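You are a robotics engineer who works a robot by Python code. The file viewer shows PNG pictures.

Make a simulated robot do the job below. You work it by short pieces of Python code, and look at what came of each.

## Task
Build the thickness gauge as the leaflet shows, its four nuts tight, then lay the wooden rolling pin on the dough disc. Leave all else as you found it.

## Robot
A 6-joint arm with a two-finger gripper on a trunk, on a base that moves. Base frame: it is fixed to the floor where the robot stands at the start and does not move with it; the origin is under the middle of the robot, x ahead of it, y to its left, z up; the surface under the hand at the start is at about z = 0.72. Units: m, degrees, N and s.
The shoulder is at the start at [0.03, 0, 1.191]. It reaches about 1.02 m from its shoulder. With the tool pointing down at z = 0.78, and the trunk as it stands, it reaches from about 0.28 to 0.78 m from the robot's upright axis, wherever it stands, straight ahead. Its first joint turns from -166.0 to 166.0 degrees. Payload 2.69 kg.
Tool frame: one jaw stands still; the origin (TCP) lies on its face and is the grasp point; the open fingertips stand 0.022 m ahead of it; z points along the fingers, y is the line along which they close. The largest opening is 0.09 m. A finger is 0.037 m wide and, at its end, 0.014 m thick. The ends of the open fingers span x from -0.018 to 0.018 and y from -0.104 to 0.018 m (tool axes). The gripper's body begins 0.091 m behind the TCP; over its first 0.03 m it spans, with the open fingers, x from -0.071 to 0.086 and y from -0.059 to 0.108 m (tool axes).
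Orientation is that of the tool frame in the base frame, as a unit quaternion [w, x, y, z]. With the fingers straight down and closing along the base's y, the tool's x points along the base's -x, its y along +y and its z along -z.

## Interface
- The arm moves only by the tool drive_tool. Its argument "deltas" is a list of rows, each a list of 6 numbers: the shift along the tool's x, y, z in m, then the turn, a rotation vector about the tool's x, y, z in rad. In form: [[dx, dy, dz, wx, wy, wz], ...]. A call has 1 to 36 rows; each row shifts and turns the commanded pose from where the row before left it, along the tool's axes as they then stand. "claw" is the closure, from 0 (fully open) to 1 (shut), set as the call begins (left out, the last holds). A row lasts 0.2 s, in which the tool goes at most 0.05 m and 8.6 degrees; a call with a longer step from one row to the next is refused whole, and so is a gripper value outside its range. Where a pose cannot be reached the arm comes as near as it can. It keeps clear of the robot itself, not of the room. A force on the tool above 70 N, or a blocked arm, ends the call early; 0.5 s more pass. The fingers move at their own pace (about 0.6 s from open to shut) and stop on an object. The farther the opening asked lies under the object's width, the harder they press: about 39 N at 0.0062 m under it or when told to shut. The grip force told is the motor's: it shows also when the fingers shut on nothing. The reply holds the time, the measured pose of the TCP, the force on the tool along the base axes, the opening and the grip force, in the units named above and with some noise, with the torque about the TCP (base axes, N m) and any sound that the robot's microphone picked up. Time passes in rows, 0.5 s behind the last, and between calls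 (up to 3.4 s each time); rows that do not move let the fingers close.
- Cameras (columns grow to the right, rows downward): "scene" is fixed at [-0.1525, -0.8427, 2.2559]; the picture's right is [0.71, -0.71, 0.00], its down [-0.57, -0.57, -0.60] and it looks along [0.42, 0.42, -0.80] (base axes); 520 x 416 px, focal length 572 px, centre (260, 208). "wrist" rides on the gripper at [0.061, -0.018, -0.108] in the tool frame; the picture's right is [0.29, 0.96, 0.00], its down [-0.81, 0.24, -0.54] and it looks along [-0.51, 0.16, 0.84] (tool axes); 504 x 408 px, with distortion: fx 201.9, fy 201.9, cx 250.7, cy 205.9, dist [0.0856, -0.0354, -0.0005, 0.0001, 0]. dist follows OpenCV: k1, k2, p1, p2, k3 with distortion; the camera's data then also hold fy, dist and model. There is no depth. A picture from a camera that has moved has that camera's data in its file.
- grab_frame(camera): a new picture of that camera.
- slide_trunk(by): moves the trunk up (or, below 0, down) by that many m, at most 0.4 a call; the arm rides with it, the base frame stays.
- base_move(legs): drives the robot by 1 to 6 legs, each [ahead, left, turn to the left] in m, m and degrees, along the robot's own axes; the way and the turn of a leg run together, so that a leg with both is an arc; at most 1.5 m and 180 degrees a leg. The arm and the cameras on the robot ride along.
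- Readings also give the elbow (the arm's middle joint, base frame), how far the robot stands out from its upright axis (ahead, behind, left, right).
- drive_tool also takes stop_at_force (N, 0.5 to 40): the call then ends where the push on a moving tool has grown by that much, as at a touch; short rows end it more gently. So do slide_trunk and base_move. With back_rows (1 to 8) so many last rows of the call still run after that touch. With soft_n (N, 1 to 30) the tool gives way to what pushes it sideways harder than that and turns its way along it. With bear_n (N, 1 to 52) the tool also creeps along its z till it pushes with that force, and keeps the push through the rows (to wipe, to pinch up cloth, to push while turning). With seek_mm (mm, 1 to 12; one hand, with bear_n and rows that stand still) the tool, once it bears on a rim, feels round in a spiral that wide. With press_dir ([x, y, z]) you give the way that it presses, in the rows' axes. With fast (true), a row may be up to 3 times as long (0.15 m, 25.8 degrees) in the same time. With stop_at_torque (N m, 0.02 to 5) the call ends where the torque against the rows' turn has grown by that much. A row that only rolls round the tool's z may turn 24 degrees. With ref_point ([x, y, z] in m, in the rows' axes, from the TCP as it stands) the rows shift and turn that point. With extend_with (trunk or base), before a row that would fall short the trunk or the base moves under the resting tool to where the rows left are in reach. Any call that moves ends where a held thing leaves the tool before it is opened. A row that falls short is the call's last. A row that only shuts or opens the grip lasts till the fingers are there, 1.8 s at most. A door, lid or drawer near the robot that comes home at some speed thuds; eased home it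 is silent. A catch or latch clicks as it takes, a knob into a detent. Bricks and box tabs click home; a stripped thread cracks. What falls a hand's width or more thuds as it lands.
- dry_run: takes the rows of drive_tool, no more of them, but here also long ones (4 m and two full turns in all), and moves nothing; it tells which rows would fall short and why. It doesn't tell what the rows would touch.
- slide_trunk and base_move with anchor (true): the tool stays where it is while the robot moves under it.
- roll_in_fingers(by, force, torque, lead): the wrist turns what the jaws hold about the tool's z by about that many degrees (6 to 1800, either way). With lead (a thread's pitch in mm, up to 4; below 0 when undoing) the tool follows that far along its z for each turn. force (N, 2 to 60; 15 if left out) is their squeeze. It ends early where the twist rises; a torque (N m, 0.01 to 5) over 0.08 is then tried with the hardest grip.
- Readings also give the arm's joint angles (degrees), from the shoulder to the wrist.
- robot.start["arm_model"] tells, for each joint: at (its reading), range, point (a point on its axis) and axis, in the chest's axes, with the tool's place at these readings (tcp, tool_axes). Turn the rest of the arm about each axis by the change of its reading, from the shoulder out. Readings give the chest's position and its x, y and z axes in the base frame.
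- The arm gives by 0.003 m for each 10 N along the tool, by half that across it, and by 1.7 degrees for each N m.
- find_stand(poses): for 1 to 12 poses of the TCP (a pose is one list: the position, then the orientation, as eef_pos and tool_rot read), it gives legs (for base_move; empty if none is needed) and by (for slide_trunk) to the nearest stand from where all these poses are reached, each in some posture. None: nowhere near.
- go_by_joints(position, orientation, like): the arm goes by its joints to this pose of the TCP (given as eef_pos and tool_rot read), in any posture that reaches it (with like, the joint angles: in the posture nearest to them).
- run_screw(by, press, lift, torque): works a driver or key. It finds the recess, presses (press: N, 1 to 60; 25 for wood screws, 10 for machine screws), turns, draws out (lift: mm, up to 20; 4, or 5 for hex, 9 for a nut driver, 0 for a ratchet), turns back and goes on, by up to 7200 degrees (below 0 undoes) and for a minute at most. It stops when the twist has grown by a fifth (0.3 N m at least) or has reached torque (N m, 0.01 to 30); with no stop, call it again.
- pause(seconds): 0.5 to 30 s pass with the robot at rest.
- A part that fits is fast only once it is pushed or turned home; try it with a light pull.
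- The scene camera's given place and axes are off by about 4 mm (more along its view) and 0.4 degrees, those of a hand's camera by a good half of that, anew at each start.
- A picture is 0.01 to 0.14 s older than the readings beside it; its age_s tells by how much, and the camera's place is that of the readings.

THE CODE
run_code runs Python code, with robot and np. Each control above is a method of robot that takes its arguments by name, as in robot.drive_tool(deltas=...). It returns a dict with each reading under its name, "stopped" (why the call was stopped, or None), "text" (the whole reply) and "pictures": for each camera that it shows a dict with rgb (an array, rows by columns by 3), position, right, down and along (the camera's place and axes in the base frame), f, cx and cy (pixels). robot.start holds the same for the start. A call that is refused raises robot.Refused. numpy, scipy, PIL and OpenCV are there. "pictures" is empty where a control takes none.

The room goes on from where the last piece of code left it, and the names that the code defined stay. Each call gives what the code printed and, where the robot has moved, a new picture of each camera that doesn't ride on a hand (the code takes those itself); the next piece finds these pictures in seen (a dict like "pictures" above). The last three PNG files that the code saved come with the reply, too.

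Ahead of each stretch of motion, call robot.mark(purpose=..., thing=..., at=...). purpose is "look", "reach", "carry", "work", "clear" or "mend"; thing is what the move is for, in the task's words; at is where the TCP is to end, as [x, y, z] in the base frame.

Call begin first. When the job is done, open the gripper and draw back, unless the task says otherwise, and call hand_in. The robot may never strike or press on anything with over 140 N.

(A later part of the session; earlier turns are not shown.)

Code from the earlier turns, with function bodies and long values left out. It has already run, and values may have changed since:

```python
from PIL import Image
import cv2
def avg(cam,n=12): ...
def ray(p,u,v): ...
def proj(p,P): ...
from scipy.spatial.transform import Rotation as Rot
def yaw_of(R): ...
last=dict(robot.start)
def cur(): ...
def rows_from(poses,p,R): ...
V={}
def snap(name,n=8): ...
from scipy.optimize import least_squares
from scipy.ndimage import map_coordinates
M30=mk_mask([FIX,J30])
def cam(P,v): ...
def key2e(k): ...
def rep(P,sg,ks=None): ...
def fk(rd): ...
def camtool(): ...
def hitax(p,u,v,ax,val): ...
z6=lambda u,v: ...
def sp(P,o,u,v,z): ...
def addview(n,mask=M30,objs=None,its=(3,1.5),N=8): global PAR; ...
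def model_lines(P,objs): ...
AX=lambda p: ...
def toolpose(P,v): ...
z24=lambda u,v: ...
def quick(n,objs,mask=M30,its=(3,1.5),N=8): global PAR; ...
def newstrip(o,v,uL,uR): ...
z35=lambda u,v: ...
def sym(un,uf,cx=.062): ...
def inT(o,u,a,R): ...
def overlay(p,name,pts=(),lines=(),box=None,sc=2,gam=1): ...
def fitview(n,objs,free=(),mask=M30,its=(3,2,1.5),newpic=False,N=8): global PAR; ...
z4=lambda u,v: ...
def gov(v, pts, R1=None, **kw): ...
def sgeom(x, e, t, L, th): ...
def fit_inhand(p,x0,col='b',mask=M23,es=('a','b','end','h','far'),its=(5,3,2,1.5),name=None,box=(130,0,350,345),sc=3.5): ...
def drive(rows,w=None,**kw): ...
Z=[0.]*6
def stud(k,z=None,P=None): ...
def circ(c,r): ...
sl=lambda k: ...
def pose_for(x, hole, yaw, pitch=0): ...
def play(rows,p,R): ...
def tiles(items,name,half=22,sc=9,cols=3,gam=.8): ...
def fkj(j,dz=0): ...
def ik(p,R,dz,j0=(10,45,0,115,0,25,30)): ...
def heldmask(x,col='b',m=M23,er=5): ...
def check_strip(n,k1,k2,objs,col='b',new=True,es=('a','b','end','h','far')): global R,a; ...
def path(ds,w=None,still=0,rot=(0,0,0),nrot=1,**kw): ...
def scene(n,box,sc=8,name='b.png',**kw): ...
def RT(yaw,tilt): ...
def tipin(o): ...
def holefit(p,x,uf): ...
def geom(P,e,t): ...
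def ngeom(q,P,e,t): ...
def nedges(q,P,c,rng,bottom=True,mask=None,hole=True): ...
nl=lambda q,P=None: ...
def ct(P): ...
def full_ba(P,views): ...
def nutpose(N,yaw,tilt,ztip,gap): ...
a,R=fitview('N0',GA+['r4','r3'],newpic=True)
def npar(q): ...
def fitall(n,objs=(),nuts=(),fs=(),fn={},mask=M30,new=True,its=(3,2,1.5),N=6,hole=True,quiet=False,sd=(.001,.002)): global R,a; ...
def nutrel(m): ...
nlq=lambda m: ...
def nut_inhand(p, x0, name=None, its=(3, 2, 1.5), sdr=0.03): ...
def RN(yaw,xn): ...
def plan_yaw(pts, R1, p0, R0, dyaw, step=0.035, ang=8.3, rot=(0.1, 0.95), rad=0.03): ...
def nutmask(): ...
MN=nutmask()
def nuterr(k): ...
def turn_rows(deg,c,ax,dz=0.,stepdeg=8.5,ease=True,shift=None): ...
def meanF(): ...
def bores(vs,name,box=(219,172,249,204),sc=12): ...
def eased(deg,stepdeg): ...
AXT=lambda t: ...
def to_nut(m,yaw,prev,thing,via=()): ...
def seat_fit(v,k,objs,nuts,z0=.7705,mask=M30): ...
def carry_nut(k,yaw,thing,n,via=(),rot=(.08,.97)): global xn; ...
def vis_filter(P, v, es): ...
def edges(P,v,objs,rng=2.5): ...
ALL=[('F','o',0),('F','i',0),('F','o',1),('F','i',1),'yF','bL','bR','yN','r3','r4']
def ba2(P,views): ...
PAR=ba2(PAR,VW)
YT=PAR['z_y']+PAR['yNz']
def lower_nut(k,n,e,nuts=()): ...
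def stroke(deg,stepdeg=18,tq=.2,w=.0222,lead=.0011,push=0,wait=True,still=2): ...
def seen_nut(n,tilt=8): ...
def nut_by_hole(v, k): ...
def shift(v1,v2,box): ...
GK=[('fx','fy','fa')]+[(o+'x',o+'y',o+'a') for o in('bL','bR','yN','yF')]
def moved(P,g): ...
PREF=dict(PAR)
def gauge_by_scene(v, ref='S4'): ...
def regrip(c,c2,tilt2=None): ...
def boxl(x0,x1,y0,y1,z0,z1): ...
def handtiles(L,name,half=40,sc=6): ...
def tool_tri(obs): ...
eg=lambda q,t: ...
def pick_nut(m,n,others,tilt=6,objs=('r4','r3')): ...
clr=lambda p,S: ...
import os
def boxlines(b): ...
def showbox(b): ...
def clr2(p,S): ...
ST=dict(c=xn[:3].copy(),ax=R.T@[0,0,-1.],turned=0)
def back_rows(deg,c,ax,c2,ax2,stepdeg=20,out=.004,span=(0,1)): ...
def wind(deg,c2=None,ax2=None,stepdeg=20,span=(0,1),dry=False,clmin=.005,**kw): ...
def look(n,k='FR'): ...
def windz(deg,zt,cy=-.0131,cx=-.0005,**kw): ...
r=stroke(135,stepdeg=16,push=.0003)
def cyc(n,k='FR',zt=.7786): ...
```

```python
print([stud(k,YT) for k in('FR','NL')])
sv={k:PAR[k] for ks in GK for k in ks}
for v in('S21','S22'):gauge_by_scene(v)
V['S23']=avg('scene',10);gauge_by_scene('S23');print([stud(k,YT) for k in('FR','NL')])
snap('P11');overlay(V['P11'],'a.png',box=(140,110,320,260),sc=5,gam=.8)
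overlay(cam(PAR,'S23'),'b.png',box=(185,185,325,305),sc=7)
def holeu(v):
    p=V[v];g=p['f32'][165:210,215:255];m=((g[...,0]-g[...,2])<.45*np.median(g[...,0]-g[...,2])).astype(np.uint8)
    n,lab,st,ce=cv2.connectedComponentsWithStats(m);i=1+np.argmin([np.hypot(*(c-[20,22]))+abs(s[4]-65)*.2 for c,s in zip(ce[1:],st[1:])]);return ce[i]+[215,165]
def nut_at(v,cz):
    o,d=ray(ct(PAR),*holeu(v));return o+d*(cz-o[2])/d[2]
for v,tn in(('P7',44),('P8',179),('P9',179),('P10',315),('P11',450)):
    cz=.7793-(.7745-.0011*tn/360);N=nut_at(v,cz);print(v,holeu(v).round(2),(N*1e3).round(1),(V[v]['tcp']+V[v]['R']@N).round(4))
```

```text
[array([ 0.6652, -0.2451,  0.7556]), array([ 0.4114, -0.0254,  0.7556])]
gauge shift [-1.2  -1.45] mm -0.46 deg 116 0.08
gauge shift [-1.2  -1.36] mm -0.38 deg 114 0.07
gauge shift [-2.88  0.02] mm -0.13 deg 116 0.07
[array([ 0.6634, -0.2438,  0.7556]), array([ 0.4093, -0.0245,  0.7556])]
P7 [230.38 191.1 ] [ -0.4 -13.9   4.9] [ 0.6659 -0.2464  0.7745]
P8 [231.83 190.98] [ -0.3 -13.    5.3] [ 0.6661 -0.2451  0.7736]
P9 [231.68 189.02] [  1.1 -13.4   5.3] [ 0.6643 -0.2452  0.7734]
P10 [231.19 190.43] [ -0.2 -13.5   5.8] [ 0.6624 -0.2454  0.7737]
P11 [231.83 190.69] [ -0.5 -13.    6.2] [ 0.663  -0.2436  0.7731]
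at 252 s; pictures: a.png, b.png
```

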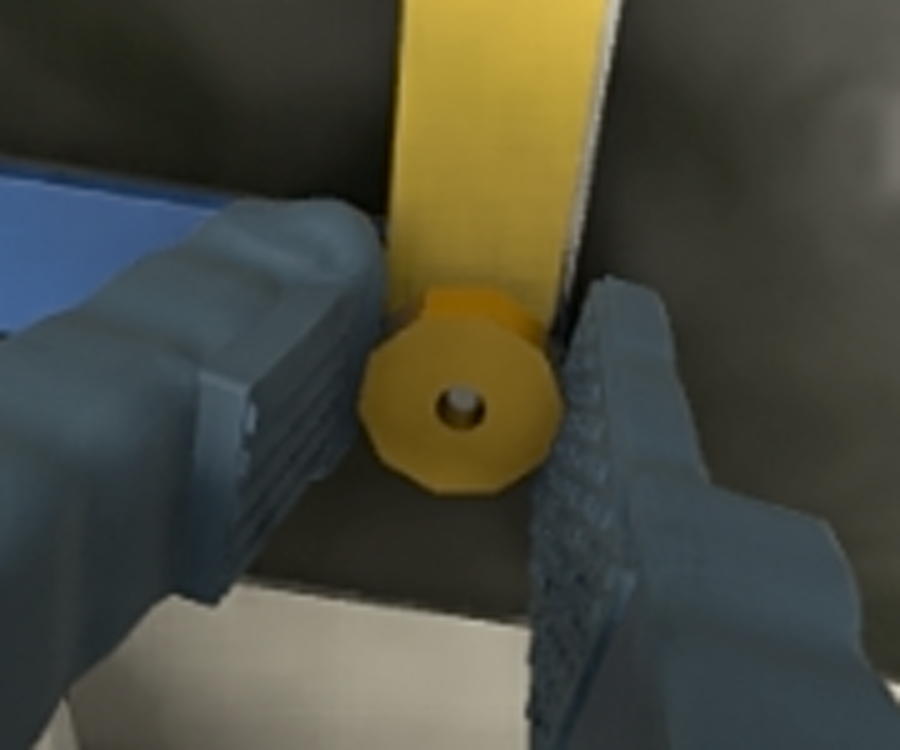

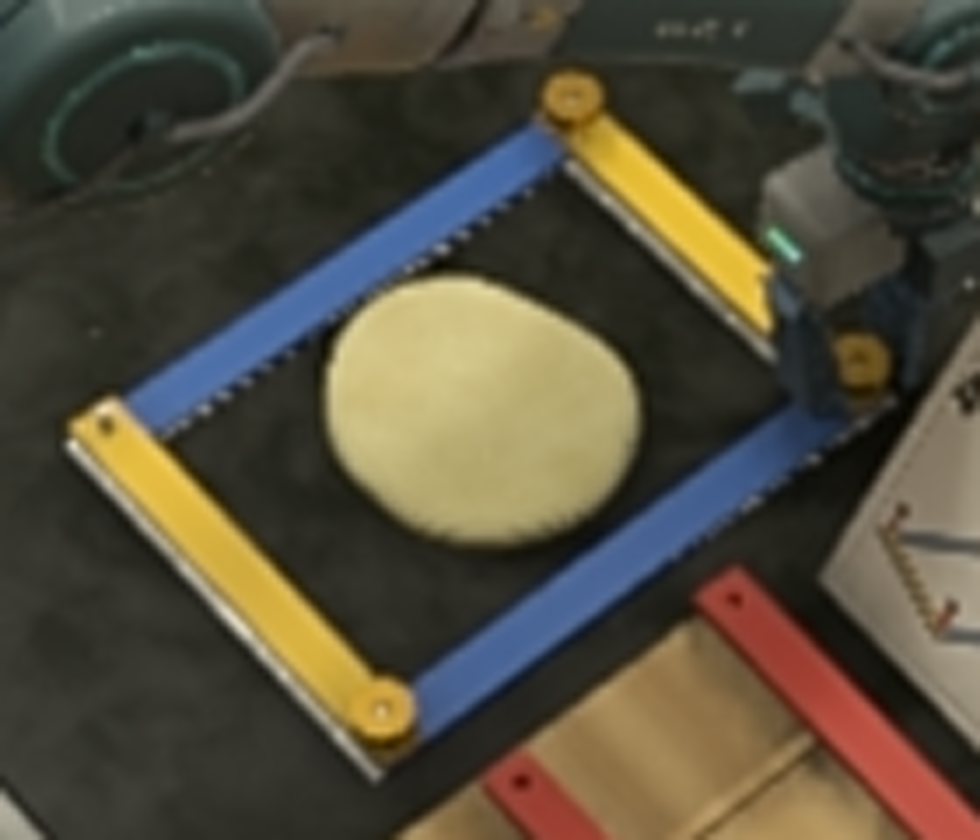

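```python
def cyc(n,zt=.7790,deg=135,cz=None,step=18,tq=.2):
    windz(deg,zt,cx=-.0002,cy=-.0136,stepdeg=20);snap(n,5)
    N=nut_at(n,cur()[0][2]+.0002-(.7745-.0011*ST['turned']/360));print('   nut in tool',(N*1e3).round(1))
    if abs(N[0])>.003 or abs(N[1]+.0135)>.0013:return False
    ST['c']=np.array([N[0],(N[1]-.013)/2,.005])
    r=stroke(deg,stepdeg=step,tq=tq)
    return not(r['stopped'] or np.linalg.norm(meanF()[:2])>6.5 or r['gripper_width']<.0236)
ST['c']=np.array([-.0005,-.013,.005])
for n in('P12','P13'):
    if not cyc(n):break
snap('P14');overlay(V['P14'],'a.png',box=(140,110,320,260),sc=5,gam=.8)
```

```text
t 255.1 pos [0.6573, -0.2295, 0.7799] yaw 32.27 zax [-0.0006  0.0019] F [-0.7, 5.9, 1.6] T [0.02, 0.03, -0.08] w 0.0334 0.2 stop None
    ["joints allow a turn about the tool's z of: [220.0, -120.0]"]
   nut in tool [ 13.8 -23.9   7. ]
at 255 s; pictures: scene, a.png
```

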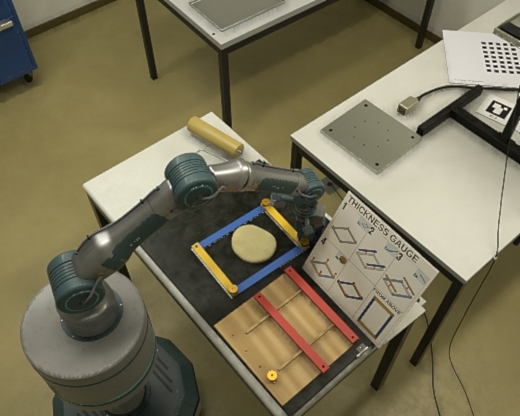

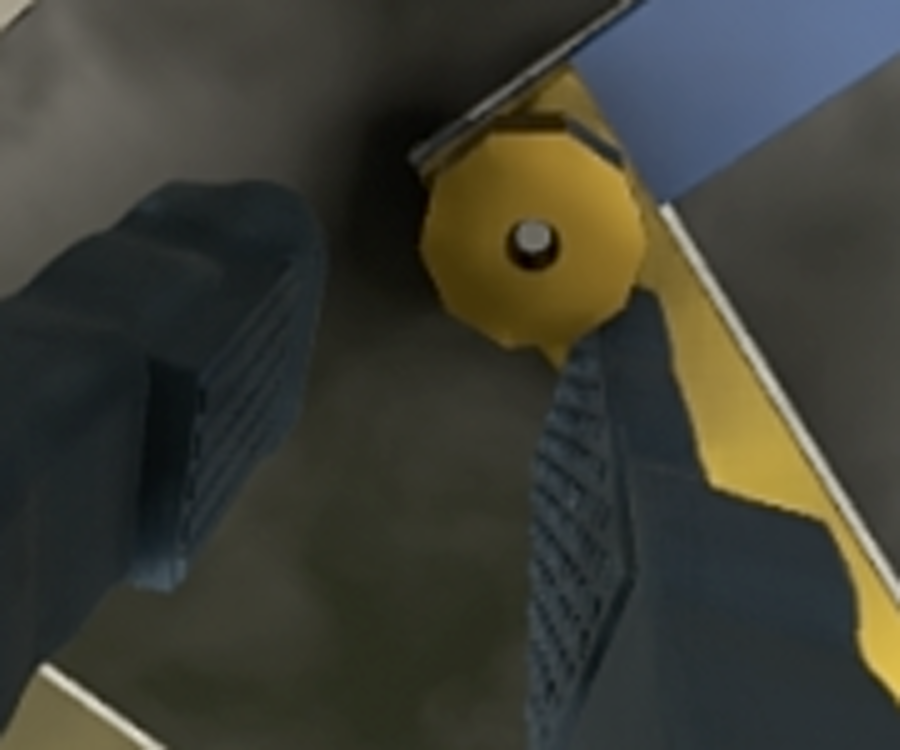

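```python
V['S24']=avg('scene',10)
out=[]
for v in('S23','S24'):
    overlay(cam(PAR,v),'t.png',pts=[stud(k,.772) for k in('FR','FL','NR')]+[stud('NL')],box=(180,185,325,305),sc=6);out.append(np.array(Image.open('t.png')))
os.remove('t.png');Image.fromarray(np.hstack(out)).save('b.png')
overlay(V['P14'],'a.png',sc=2,gam=.7);print(last['text'])
```

```text
clock: 255.1
eef_pos: [0.6573, -0.2295, 0.7799]
tool_rot: [0.0, -0.278, 0.961, 0.001]
wrist_force: [-0.7, 5.9, 1.6]
torque: [0.02, 0.03, -0.08]
gripper_width: 0.0334
finger_force: 0.2
joint angles: [20.2, 49.9, 0.0, 75.4, 0.0, 54.5, -52.5]
elbow: [0.3464, -0.1145, 1.2058]
joints allow a turn about the tool's z of: [220.0, -120.0]
trunk travel left (down, up): [-0.042, 0.498]
robot x, y, heading: [0.0025, 0.0012, -0.2]
stands out: [0.715, 0.27, 0.27, 0.302]
chest position: [0.004, -0.0004, 0.9746]
chest axes: [[1.0, 0.0003, -0.0035], [-0.0003, 1.0, 0.0006], [0.0035, -0.0006, 1.0]]
at 255 s; pictures: b.png, a.png
```

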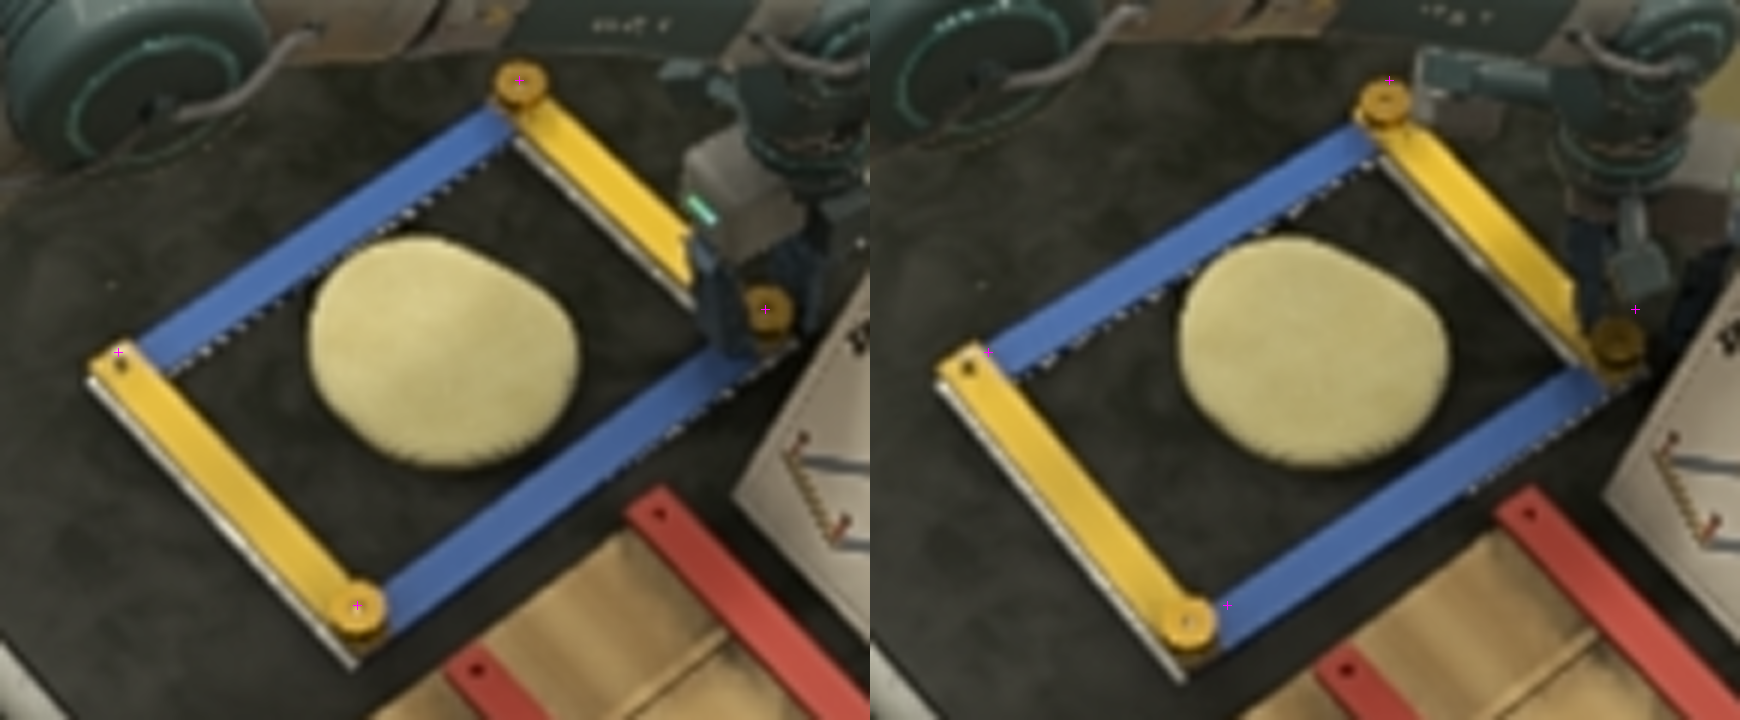

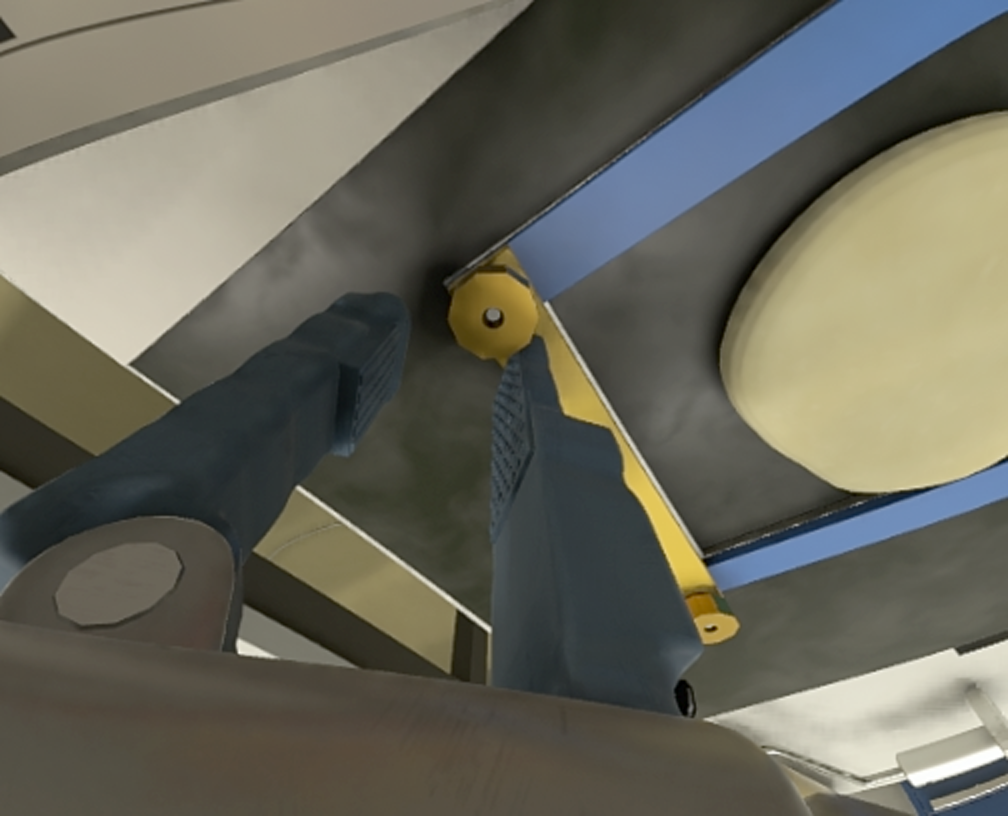

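```python
GS=np.array([-.012,-.001,np.radians(-2.5)])
def gauge_by_scene(v,ref='S4',its=2):
    global GS
    c=cam(PREF,ref);c0=np.array([PREF['fx'],PREF['fy'],0]);mv=lambda X,g:c0+[g[0],g[1],0]+Rot.from_rotvec([0,0,g[2]]).apply(X-c0)
    for it in range(its):
        rows=[]
        for o in('yN','yF','bL','bR'):
            for s in range(4):
                if o[0]=='b' and s<2:continue
                e=(o,'t',s);t=np.linspace(-.75,.75,30 if s>1 else 6);X=geom(PREF,e,t);u=proj(c,X);u2=proj(c,mv(X,GS));tg=proj(c,geom(PREF,e,t+.01))-u;n=np.stack([-tg[:,1],tg[:,0]],1);n/=np.linalg.norm(n,axis=1,keepdims=True)
                for Xi,ui,vi,ni in zip(X,u,u2,n):
                    ss=np.arange(-3.5,3.51,.25);pf=lambda im,ui,d:np.stack([map_coordinates(im[...,k],[ui[1]+(ss+d)*ni[1],ui[0]+(ss+d)*ni[0]],order=1) for k in range(3)],1)
                    g0=np.diff(pf(V[ref]['f32'],ui,0),axis=0).ravel();ds=np.arange(-2.5,2.51,.1);cc=[np.corrcoef(g0,np.diff(pf(V[v]['f32'],vi,d),axis=0).ravel())[0,1] for d in ds];i=int(np.argmax(cc))
                    if cc[i]>.9 and abs(g0).max()>5:rows.append((Xi,ni,ds[i]))
        X=np.array([r[0] for r in rows]);Nn=np.array([r[1] for r in rows]);D=np.array([r[2] for r in rows]);u2=proj(c,mv(X,GS))
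        s=least_squares(lambda g:((proj(c,mv(X,g))-u2)*Nn).sum(1)-D,GS,x_scale=.001,loss='soft_l1',f_scale=.15);GS=s.x
    print('gauge shift',(s.x[:2]*1e3).round(2),'mm',np.degrees(s.x[2]).round(2),'deg',len(D),np.median(abs(s.fun)).round(2))
    Q=moved(PREF,s.x)
    for ks in GK:
        for k in ks:PAR[k]=Q[k]
gauge_by_scene('S24',its=3);print([(k,stud(k,YT)) for k in('FR','FL','NL','NR')])
o,d=ray(ct(PAR),246.2,158.4);N=o+d*(.007-o[2])/d[2];p_,R_=cur();print(N,p_+R_@N)
fitall('P14',ALL,mask=M30,new=False);print(R.T@(stud('FR',.773)-a))
for yaw in(55,50,45,40,32,20,0,-20,-40,-58,-70,-80,-90,-100):
    S_=RT(yaw,0);d,h=clr2(stud('FR',.773)-S_@[0,-.013,.0065],S_);print(yaw,round(d*1e3,1),h)
```

```text
gauge shift [-17.84   0.42] mm -3.17 deg 121 0.1
[('FR', array([ 0.6424, -0.25  ,  0.7556])), ('FL', array([ 0.6699, -0.0556,  0.7556])), ('NL', array([ 0.4003, -0.0175,  0.7556])), ('NR', array([ 0.3729, -0.2119,  0.7556]))]
[ 0.0227 -0.0098  0.007 ] [ 0.6433 -0.2499  0.7729]
P14 181 res 0.16 tool [ 0.6567 -0.2289  0.7793] yaw 32.15 [ 0.0004 -0.0016] minus reading [-0.6  0.6 -0.6]
[ 0.0233 -0.0102  0.0063]
55 13.2 [ 0.021  -0.06   -0.1047]
50 10.5 [ 0.021  -0.06   -0.0963]
45 8.3 [ 0.021 -0.06  -0.088]
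40 6.4 [ 0.021 -0.06  -0.088]
32 3.8 [ 0.019  -0.062  -0.0783]
20 1.5 [ 0.019 -0.062 -0.055]
0 3.2 [ 0.019 -0.062 -0.02 ]
-20 2.1 [-0.019  -0.062  -0.0667]
-40 2.3 [-0.019  -0.062  -0.0317]
-58 10.9 [-0.019 -0.062 -0.02 ]
-70 16.0 [-0.043 -0.012 -0.092]
-80 14.9 [-0.043  -0.0073 -0.092 ]
-90 13.1 [-0.043  0.002 -0.092]
-100 9.3 [-0.043  0.016 -0.092]
at 255 s; pictures: none, as the robot has not moved
```

```python
Nw=stud('FR',.773)
wp=[(32.5,.0242,-.0135,.0015),(35,.020,-.0165,.0025),(40,.011,-.0168,.0025),(44,.003,-.0165,.0015),(46,0,-.0142,0)]
poses=[(Nw-RT(yw,0)@[x_,y_,.0063+h],RT(yw,0)) for yw,x_,y_,h in wp]
print([round(clr(*q)*1e3,1) for q in poses]);rows=rows_from(poses,a,R);print(robot.dry_run(deltas=rows)['text'])
robot.mark(purpose='mend',thing='thickness gauge',at=[float(v) for v in poses[-1][0]])
drive(rows+[Z,Z]);fitall('P15',ALL,mask=M30);print(R.T@(Nw-a),nut_at('P15',a[2]-.773),clr(a,R))
overlay(cam(PAR,'P15'),'a.png',pts=[Nw],box=(140,110,320,260),sc=5,gam=.7)
```

```text
[np.float64(19.9), np.float64(20.8), np.float64(17.0), np.float64(12.4), np.float64(9.4)]
every row is in reach
t 256.7 pos [0.6329, -0.2427, 0.7781] yaw 46.16 zax [0.0029 0.0034] F [0.2, 4.4, 4.4] T [0.07, -0.03, 0.0] w 0.0334 0.0 stop None
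    ['mean force: [-1.68, 4.92, 3.45]', "joints allow a turn about the tool's z of: [240.0, -100.0]"]
P15 231 res 0.29 tool [ 0.6326 -0.2415  0.7794] yaw 46.20 [0.0027 0.0031] minus reading [-0.3  1.2  1.3]
[-0.0007 -0.0129  0.0064] [-0.0016 -0.0133  0.0064] 0.007833964676325203
at 257 s; pictures: scene, a.png
```

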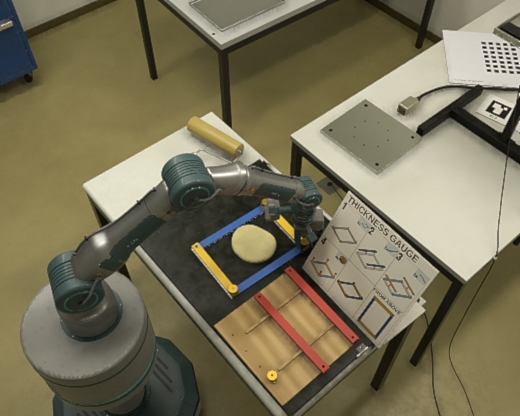

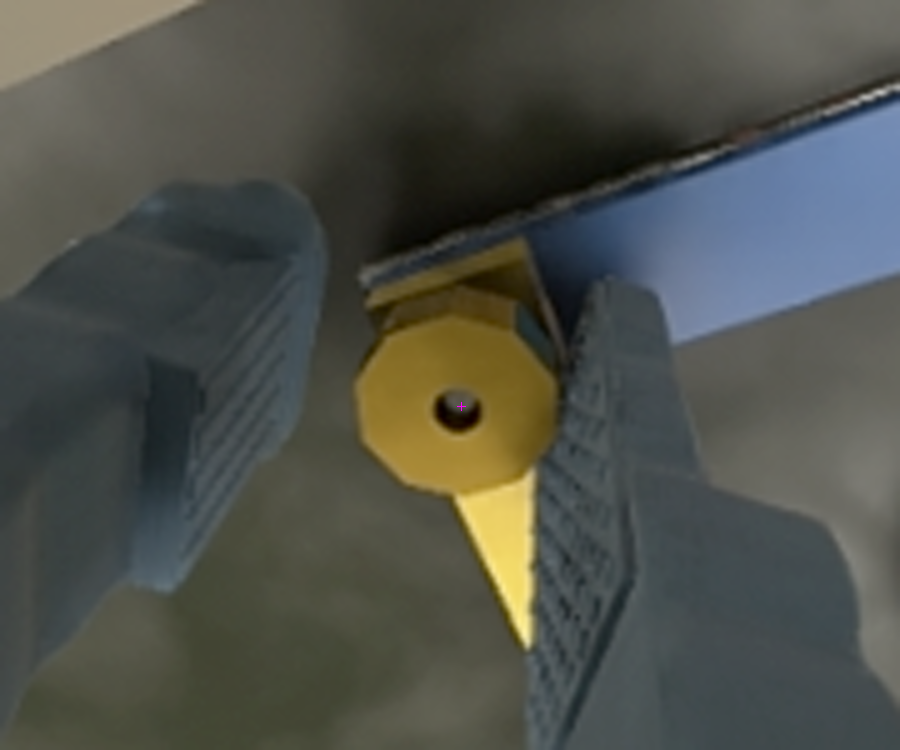

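```python
robot.mark(purpose='mend',thing='thickness gauge',at=[0.657,-0.2345,0.779])
D=np.array([.0245,.0078,0]);u0=np.array([-.0003,.0008,.0014])
path([u0,u0,u0]+[u0+D*f for f in(.12,.37,.65,.89,1,.965)],w=.0205,still=2)
V['S25']=avg('scene',10);GS=np.array([-.001,0,0]);gauge_by_scene('S25',its=3);print([(k,stud(k,YT)) for k in('FR','FL','NL','NR')])
fitall('P16',ALL,mask=MN);print(R.T@(stud('FR',.773)-a),nut_at('P16',a[2]-.773),clr(a,R))
overlay(cam(PAR,'P16'),'a.png',pts=[stud('FR',.773)],box=(140,110,320,260),sc=5,gam=.7)
overlay(cam(PAR,'S25'),'b.png',pts=[stud(k,.772) for k in('FR','FL','NR')]+[stud('NL')],box=(180,185,325,305),sc=6)
```

```text
t 259.0 pos [0.6539, -0.2358, 0.779] yaw 45.90 zax [-0.0063 -0.0005] F [-5.0, 0.1, -0.9] T [0.09, 0.08, -0.01] w 0.0254 30.4 stop None
    ['mean force: [-4.72, -0.46, 0.42]', "joints allow a turn about the tool's z of: [240.0, -100.0]"]
gauge shift [-2.89 -0.71] mm 0.2 deg 106 0.1
[('FR', array([ 0.664 , -0.2438,  0.7556])), ('FL', array([ 0.68  , -0.0481,  0.7556])), ('NL', array([ 0.4086, -0.026 ,  0.7556])), ('NR', array([ 0.3927, -0.2217,  0.7556]))]
P16 167 res 0.15 tool [ 0.6545 -0.2352  0.7788] yaw 46.04 [-0.0092  0.    ] minus reading [ 0.6  0.6 -0.2]
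[-0.0005 -0.0128  0.0058] [-0.0015 -0.0128  0.0058] 0.01713450393006008
at 259 s; pictures: scene, a.png, b.png
```

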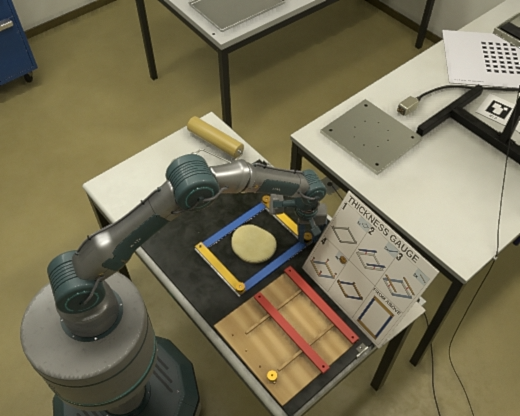

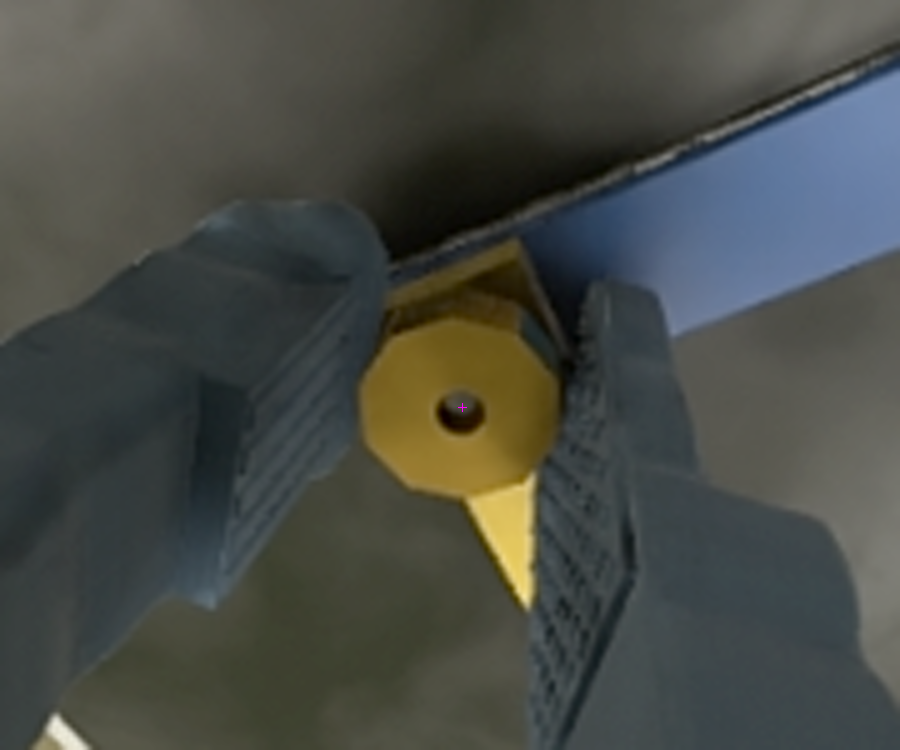

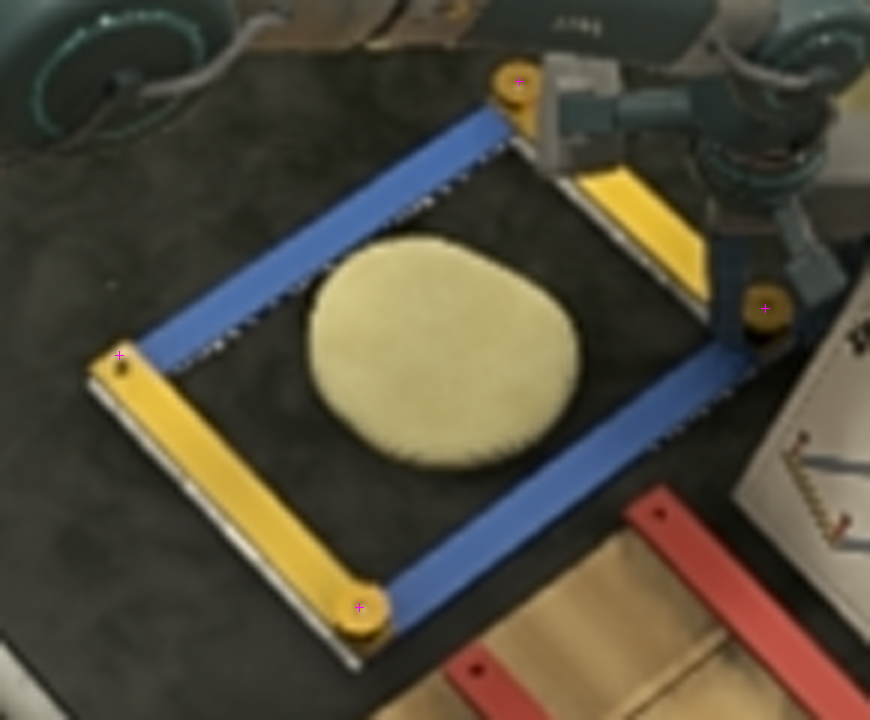

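```python
def back_rows(deg,c,ax,c2,ax2,stepdeg=20,out=.0035,span=(0,1),hump=.004):
    rv=np.cross(ax2,ax);u=eased(deg,stepdeg);poses=[]
    for i,f in enumerate(u):
        g=np.clip((f-span[0])/(span[1]-span[0]),0,1);h=hump*min(1,(i+1)/2,(len(u)-1-i)/2)
        S=Rot.from_rotvec(-ax*np.radians(deg*f)).as_matrix()@Rot.from_rotvec(rv*g).as_matrix();an=ax+(ax2-ax)*g;side=np.cross(an,[1,0,0])
        cc=c+(c2-c)*f-side*(out if i<len(u)-1 else 0)+an*h;poses.append((c-S@cc,S))
    return rows_from(poses,np.zeros(3),np.eye(3))
def stroke(deg,stepdeg=18,tq=.2,w=.0222,lead=.0011,push=0,wait=True,still=2,shift=(0,0,0)):
    y0=yaw_of(cur()[1]);tr=turn_rows(deg,ST['c'],ST['ax'],lead*deg/360,stepdeg);tr[0][:3]+=ST['ax']*push+np.array(shift)
    dr=robot.dry_run(deltas=[list(map(float,r)) for r in tr])['text'];assert'every row'in dr,dr
    cl=min(clr(*q) for q in play(np.array(tr),*cur()));assert cl>.005,cl
    r=drive([Z]*wait+tr+[Z]*still,w=w if wait else None,stop_at_torque=tq,**({'fast':True} if stepdeg>8.6 else{}));d=(y0-yaw_of(cur()[1])+20)%360-20;ST['turned']+=d;print('   turned %.0f, in all %.0f, clearance %.1f'%(d,ST['turned'],cl*1e3));return r
robot.mark(purpose='work',thing='third nut',at=[0.677,-0.246,0.779])
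ST['c']=np.array([-.001,-.0128,.0058]);ST['ax']=AXT(0)
r=stroke(149,stepdeg=16,wait=False,shift=cur()[1].T@(meanF()*[.00017,.00017,0]))
snap('P17');print(nut_at('P17',.006));overlay(V['P17'],'a.png',box=(140,110,320,260),sc=5,gam=.8)
```

```text
t 262.1 pos [0.6774, -0.2449, 0.7787] yaw -103.07 zax [-0.0006  0.0072] F [-2.1, 0.2, -4.0] T [0.03, -0.09, 0.01] w 0.0254 30.3 stop None
    ['mean force: [-1.88, 0.81, -3.41]', "joints allow a turn about the tool's z of: [90.0, -250.0]"]
   turned 149, in all 599, clearance 9.5
[-0.0012 -0.0133  0.006 ]
at 262 s; pictures: scene, a.png
```

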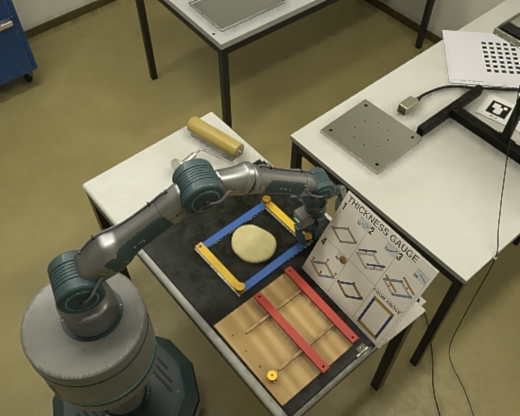

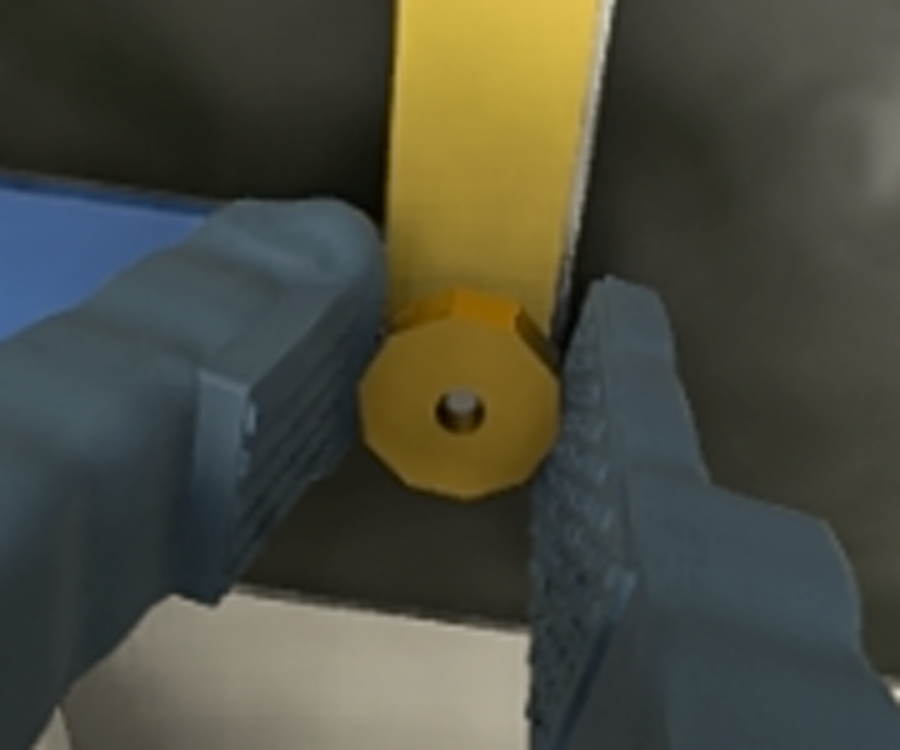

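```python
def cyc(n,zt=.7792,deg=135,cz=None,step=16,tq=.2):
    windz(deg,zt,cx=-.0002,cy=-.0137,stepdeg=17);snap(n,5)
    N=nut_at(n,cur()[0][2]-.0002-(.7743-.0011*ST['turned']/360));print('   nut in tool',(N*1e3).round(1))
    if abs(N[0])>.003 or abs(N[1]+.0137)>.0016:return False
    ST['c']=np.array([N[0],-.013,.006])
    r=stroke(deg,stepdeg=step,tq=tq,shift=[0,(N[1]+.0131)*.8,0])
    return not(r['stopped'] or np.linalg.norm(meanF()[:2])>6.5 or r['gripper_width']<.0236)
print(cyc('P18'))
snap('P19');overlay(V['P19'],'a.png',box=(140,110,320,260),sc=5,gam=.8);V['S26']=avg('scene',10);gauge_by_scene('S26')
```

```text
t 265.8 pos [0.6572, -0.2309, 0.7788] yaw 31.94 zax [0.0038 0.0011] F [0.6, -0.4, 0.8] T [-0.01, 0.0, -0.02] w 0.0335 0.3 stop None
    ["joints allow a turn about the tool's z of: [220.0, -120.0]"]
   nut in tool [  0.6 -13.9   6.1]
t 268.8 pos [0.6757, -0.247, 0.7789] yaw -103.23 zax [0.0035 0.0053] F [1.3, -2.8, 0.6] T [0.01, -0.01, 0.07] w 0.0256 22.6 stop None
    ['mean force: [1.12, -1.71, 0.09]', "joints allow a turn about the tool's z of: [90.0, -250.0]"]
   turned 135, in all 734, clearance 11.0
True
gauge shift [-3.29 -0.92] mm 0.03 deg 123 0.09
at 269 s; pictures: scene, a.png
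```

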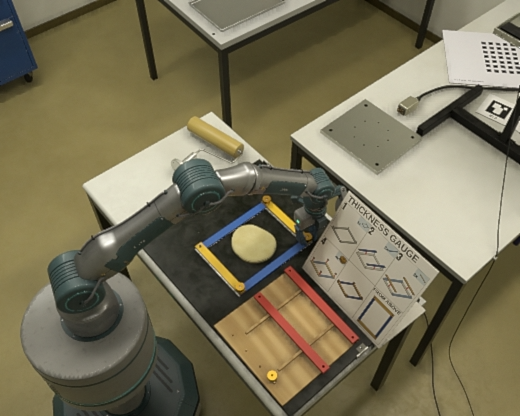

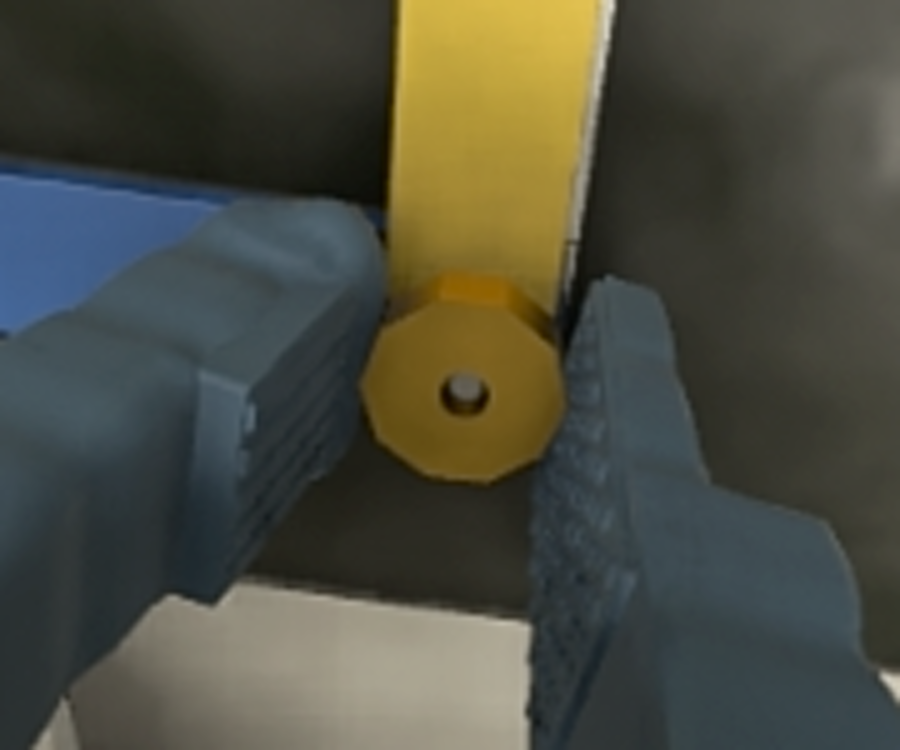

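```python
for n in('P20','P21'):
    ok=cyc(n,step=16 if n=='P20' else 14);print(ok)
    if not ok:break
snap('P22');overlay(V['P22'],'a.png',box=(140,110,320,260),sc=5,gam=.8);V['S27']=avg('scene',10);gauge_by_scene('S27')
```

```text
t 271.4 pos [0.6569, -0.2316, 0.78] yaw 32.05 zax [0.0052 0.0036] F [0.4, -0.2, 0.4] T [0.05, 0.02, 0.0] w 0.0337 0.0 stop None
    ["joints allow a turn about the tool's z of: [220.0, -120.0]"]
   nut in tool [ -0.4 -14.3   7.7]
t 274.4 pos [0.6771, -0.247, 0.7798] yaw -103.24 zax [-0.0028  0.0003] F [-0.6, -0.5, 0.3] T [-0.04, -0.04, 0.03] w 0.0259 22.6 stop None
    ['mean force: [-2.57, -2.1, -0.14]', "joints allow a turn about the tool's z of: [90.0, -250.0]"]
   turned 135, in all 869, clearance 10.4
True
t 277.2 pos [0.6575, -0.2312, 0.7793] yaw 31.80 zax [0.0019 0.0005] F [0.2, 0.5, 0.9] T [0.03, 0.02, 0.01] w 0.0338 0.0 stop None
    ["joints allow a turn about the tool's z of: [220.0, -120.0]"]
   nut in tool [ -0.4 -13.6   7.5]
t 281.2 pos [0.6781, -0.2459, 0.7795] yaw -103.07 zax [0.0047 0.0037] F [0.8, 1.2, -0.1] T [0.0, -0.01, 0.02] w 0.0258 22.8 stop None
    ['mean force: [0.96, 0.42, 0.33]', "joints allow a turn about the tool's z of: [90.0, -250.0]"]
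   turned 135, in all 1004, clearance 11.3
True
gauge shift [-3.61 -0.54] mm 0.1 deg 121 0.1
at 281 s; pictures: scene, a.png
```

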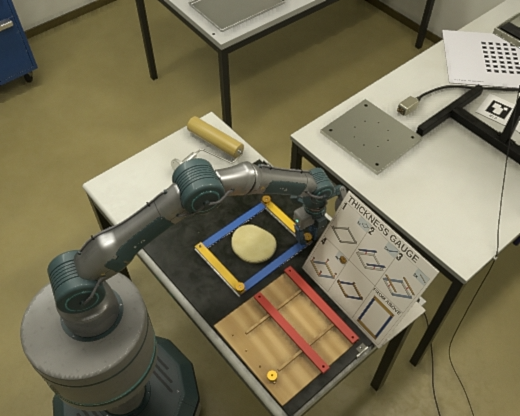

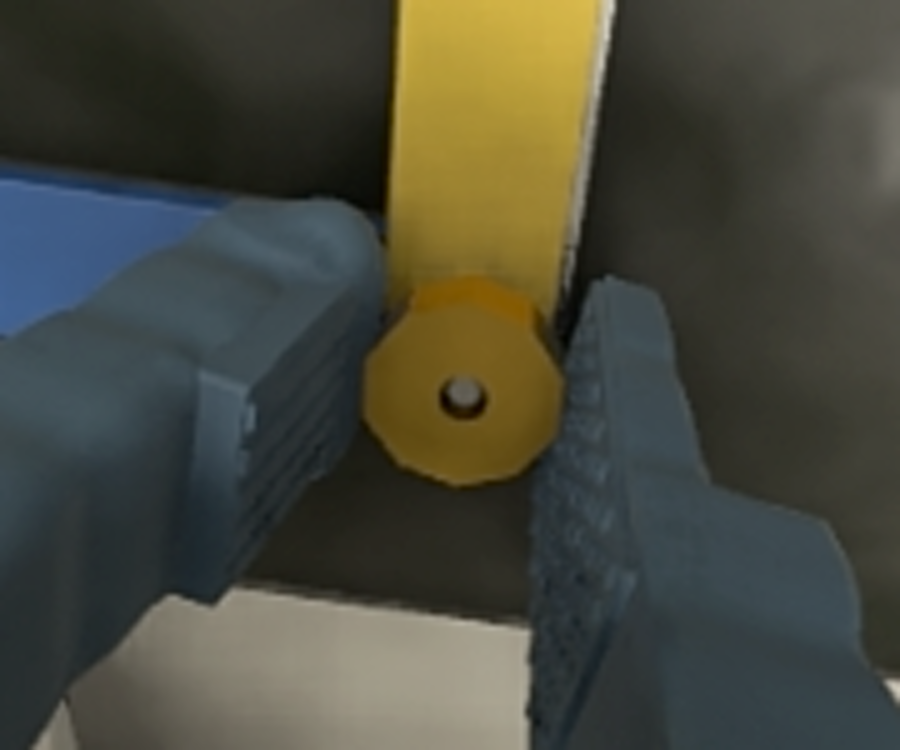

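```python
print(cyc('P23',deg=112,step=10,tq=.17,zt=.7790))
snap('P24');overlay(V['P24'],'a.png',box=(140,110,320,260),sc=5,gam=.8);V['S28']=avg('scene',10);gauge_by_scene('S28');print(last['text'])
```

```text
t 283.6 pos [0.661, -0.2298, 0.7782] yaw 8.83 zax [0.0037 0.0043] F [-0.8, 1.9, 3.3] T [0.05, 0.06, 0.01] w 0.0342 0.0 stop None
    ["joints allow a turn about the tool's z of: [200.0, -140.0]"]
   nut in tool [ -0.6 -14.2   6.8]
t 287.2 pos [0.6759, -0.2456, 0.7792] yaw -103.23 zax [0.0022 0.0069] F [-2.3, 2.7, 1.8] T [0.01, -0.06, 0.03] w 0.0242 11.5 stop None
    ['mean force: [-2.28, 2.27, 2.21]', "joints allow a turn about the tool's z of: [90.0, -250.0]"]
   turned 112, in all 1116, clearance 10.2
True
gauge shift [-3.63 -0.18] mm 0.17 deg 115 0.1
clock: 287.2
eef_pos: [0.6759, -0.2456, 0.7792]
tool_rot: [-0.002, 0.784, 0.621, 0.003]
wrist_force: [-2.3, 2.7, 1.8]
mean force: [-2.28, 2.27, 2.21]
torque: [0.01, -0.06, 0.03]
gripper_width: 0.0242
finger_force: 11.5
joint angles: [21.0, 53.3, 0.0, 68.5, 0.5, 58.0, 81.8]
elbow: [0.3557, -0.123, 1.1837]
joints allow a turn about the tool's z of: [90.0, -250.0]
trunk travel left (down, up): [-0.042, 0.498]
robot x, y, heading: [0.0025, 0.0011, -0.2]
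stands out: [0.79, 0.27, 0.27, 0.358]
chest position: [0.0035, -0.001, 0.9714]
chest axes: [[1.0, 0.0001, -0.0034], [-0.0001, 1.0, 0.001], [0.0034, -0.001, 1.0]]
at 287 s; pictures: scene, a.png
```

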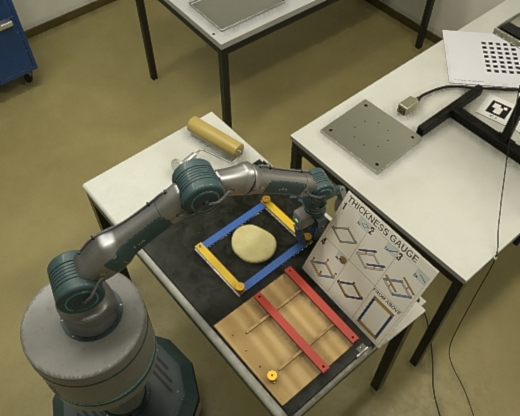

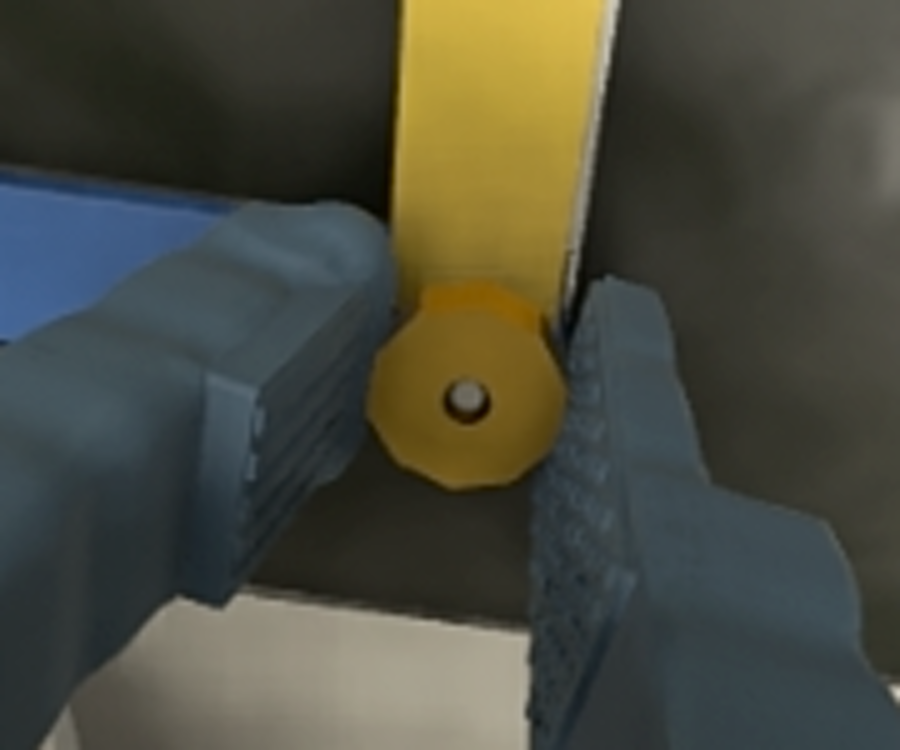

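```python
out=[]
vs=['N10','N13','N15','O6','O7','O9','O10','P6','P8','P11','P17','P19','P22','P23','P24']
for v in vs:
    u=holeu(v);M=np.array([[1/10,0,u[0]-20],[0,1/10,u[1]-20]]);im=cv2.warpAffine(V[v]['f32'],M,(400,400),flags=cv2.INTER_CUBIC|cv2.WARP_INVERSE_MAP);im=np.clip(255*(np.clip(im,0,255)/255)**.7,0,255).astype(np.uint8);cv2.putText(im,v,(5,25),0,.8,(255,255,255),2);out.append(im[::1,::1])
Image.fromarray(np.vstack([np.hstack(out[i:i+5]) for i in(0,5,10)])).resize((1500,900)).save('a.png')
```

```text
at 287 s; pictures: a.png
```

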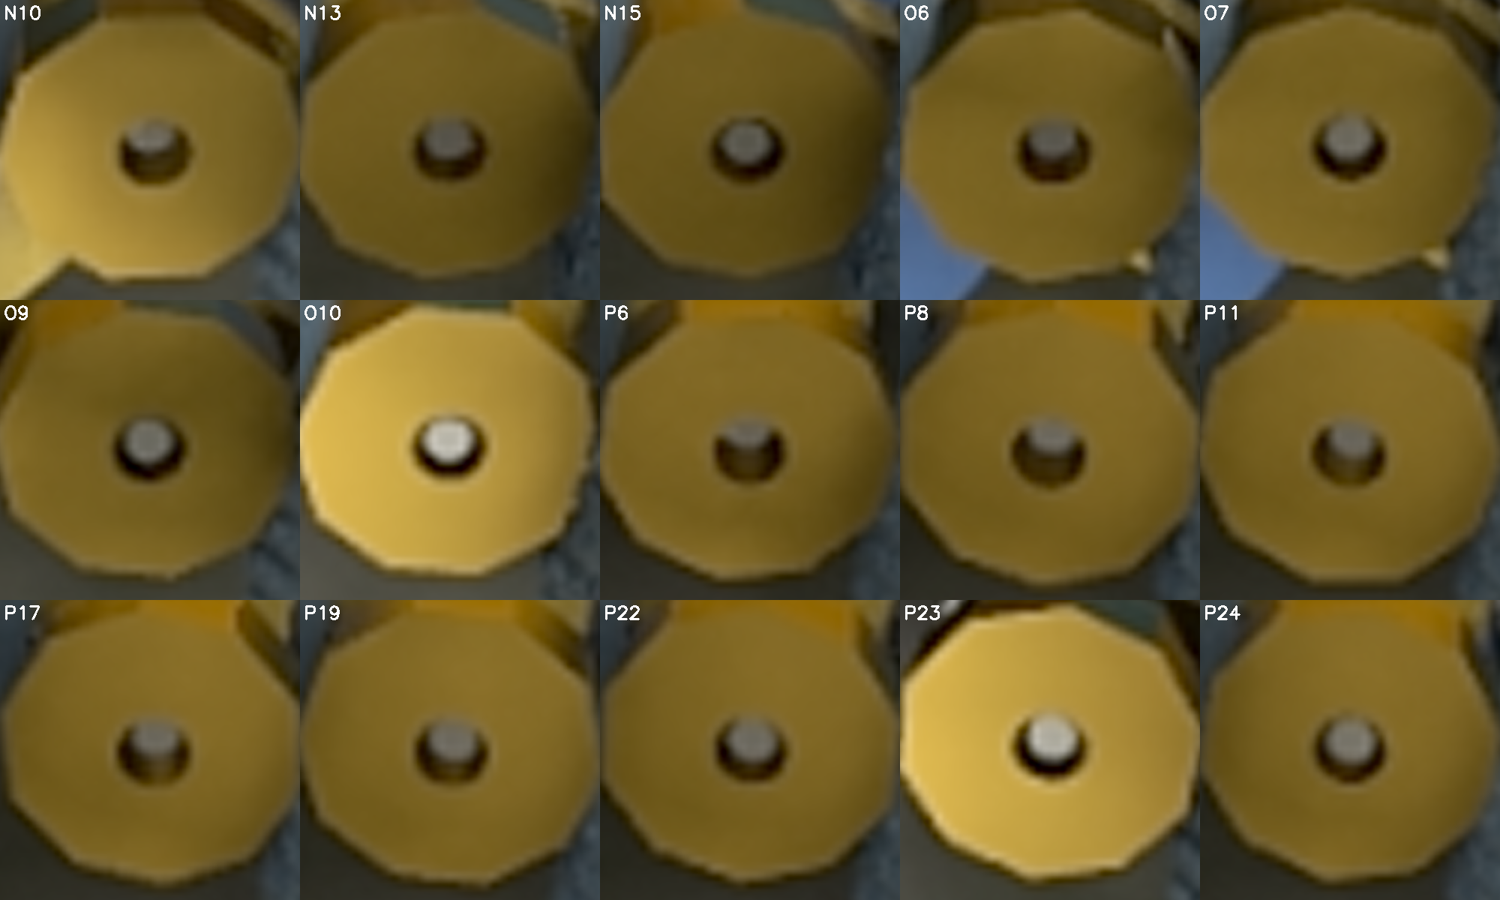

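```python
def cyc(n,zt=.7795,deg=135,step=16,tq=.2,w=.0215,cy=-.0124,ztop=.7712):
    windz(deg,zt,cx=-.0002,cy=cy-.0006,stepdeg=17);snap(n,5)
    N=nut_at(n,cur()[0][2]-.0002-ztop);print('   nut in tool',(N*1e3).round(1))
    if abs(N[0])>.003 or abs(N[1]-cy+.0007)>.0016:return False
    ST['c']=np.array([N[0],cy,.006])
    r=stroke(deg,stepdeg=step,tq=tq,w=w,shift=[0,(N[1]-cy+.0001)*.8,0])
    return not(r['stopped'] or np.linalg.norm(meanF()[:2])>6.5 or r['gripper_width']<.0236)
N=nut_at('P24',.008);print(N);ST['c']=np.array([N[0],N[1],.006])
print(cyc('P25',step=11,tq=.17))
snap('P26');overlay(V['P26'],'a.png',box=(140,110,320,260),sc=5,gam=.8);V['S29']=avg('scene',10);gauge_by_scene('S29')
```

```text
[-0.0008 -0.0123  0.008 ]
t 289.9 pos [0.6569, -0.2333, 0.7797] yaw 32.05 zax [0.0033 0.003 ] F [-0.7, 0.1, 0.2] T [-0.01, 0.01, 0.01] w 0.0346 0.0 stop None
    ["joints allow a turn about the tool's z of: [220.0, -120.0]"]
   nut in tool [ -0.3 -12.6   8.3]
t 292.9 pos [0.6725, -0.2333, 0.7804] yaw -43.18 zax [-0.0004  0.0045] F [-0.3, -0.7, 0.0] T [0.04, -0.06, -0.06] w 0.0244 15.2 stop stopped in row 10: the torque grew by the amount asked; the commanded pose is now the measured one
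    ["joints allow a turn about the tool's z of: [150.0, -190.0]", 'stopped in row 10: the torque grew by the amount asked; the commanded pose is now the measured one']
   turned 75, in all 1191, clearance 9.1
False
gauge shift [-3.68 -0.15] mm 0.22 deg 129 0.1
at 293 s; pictures: scene, a.png
```

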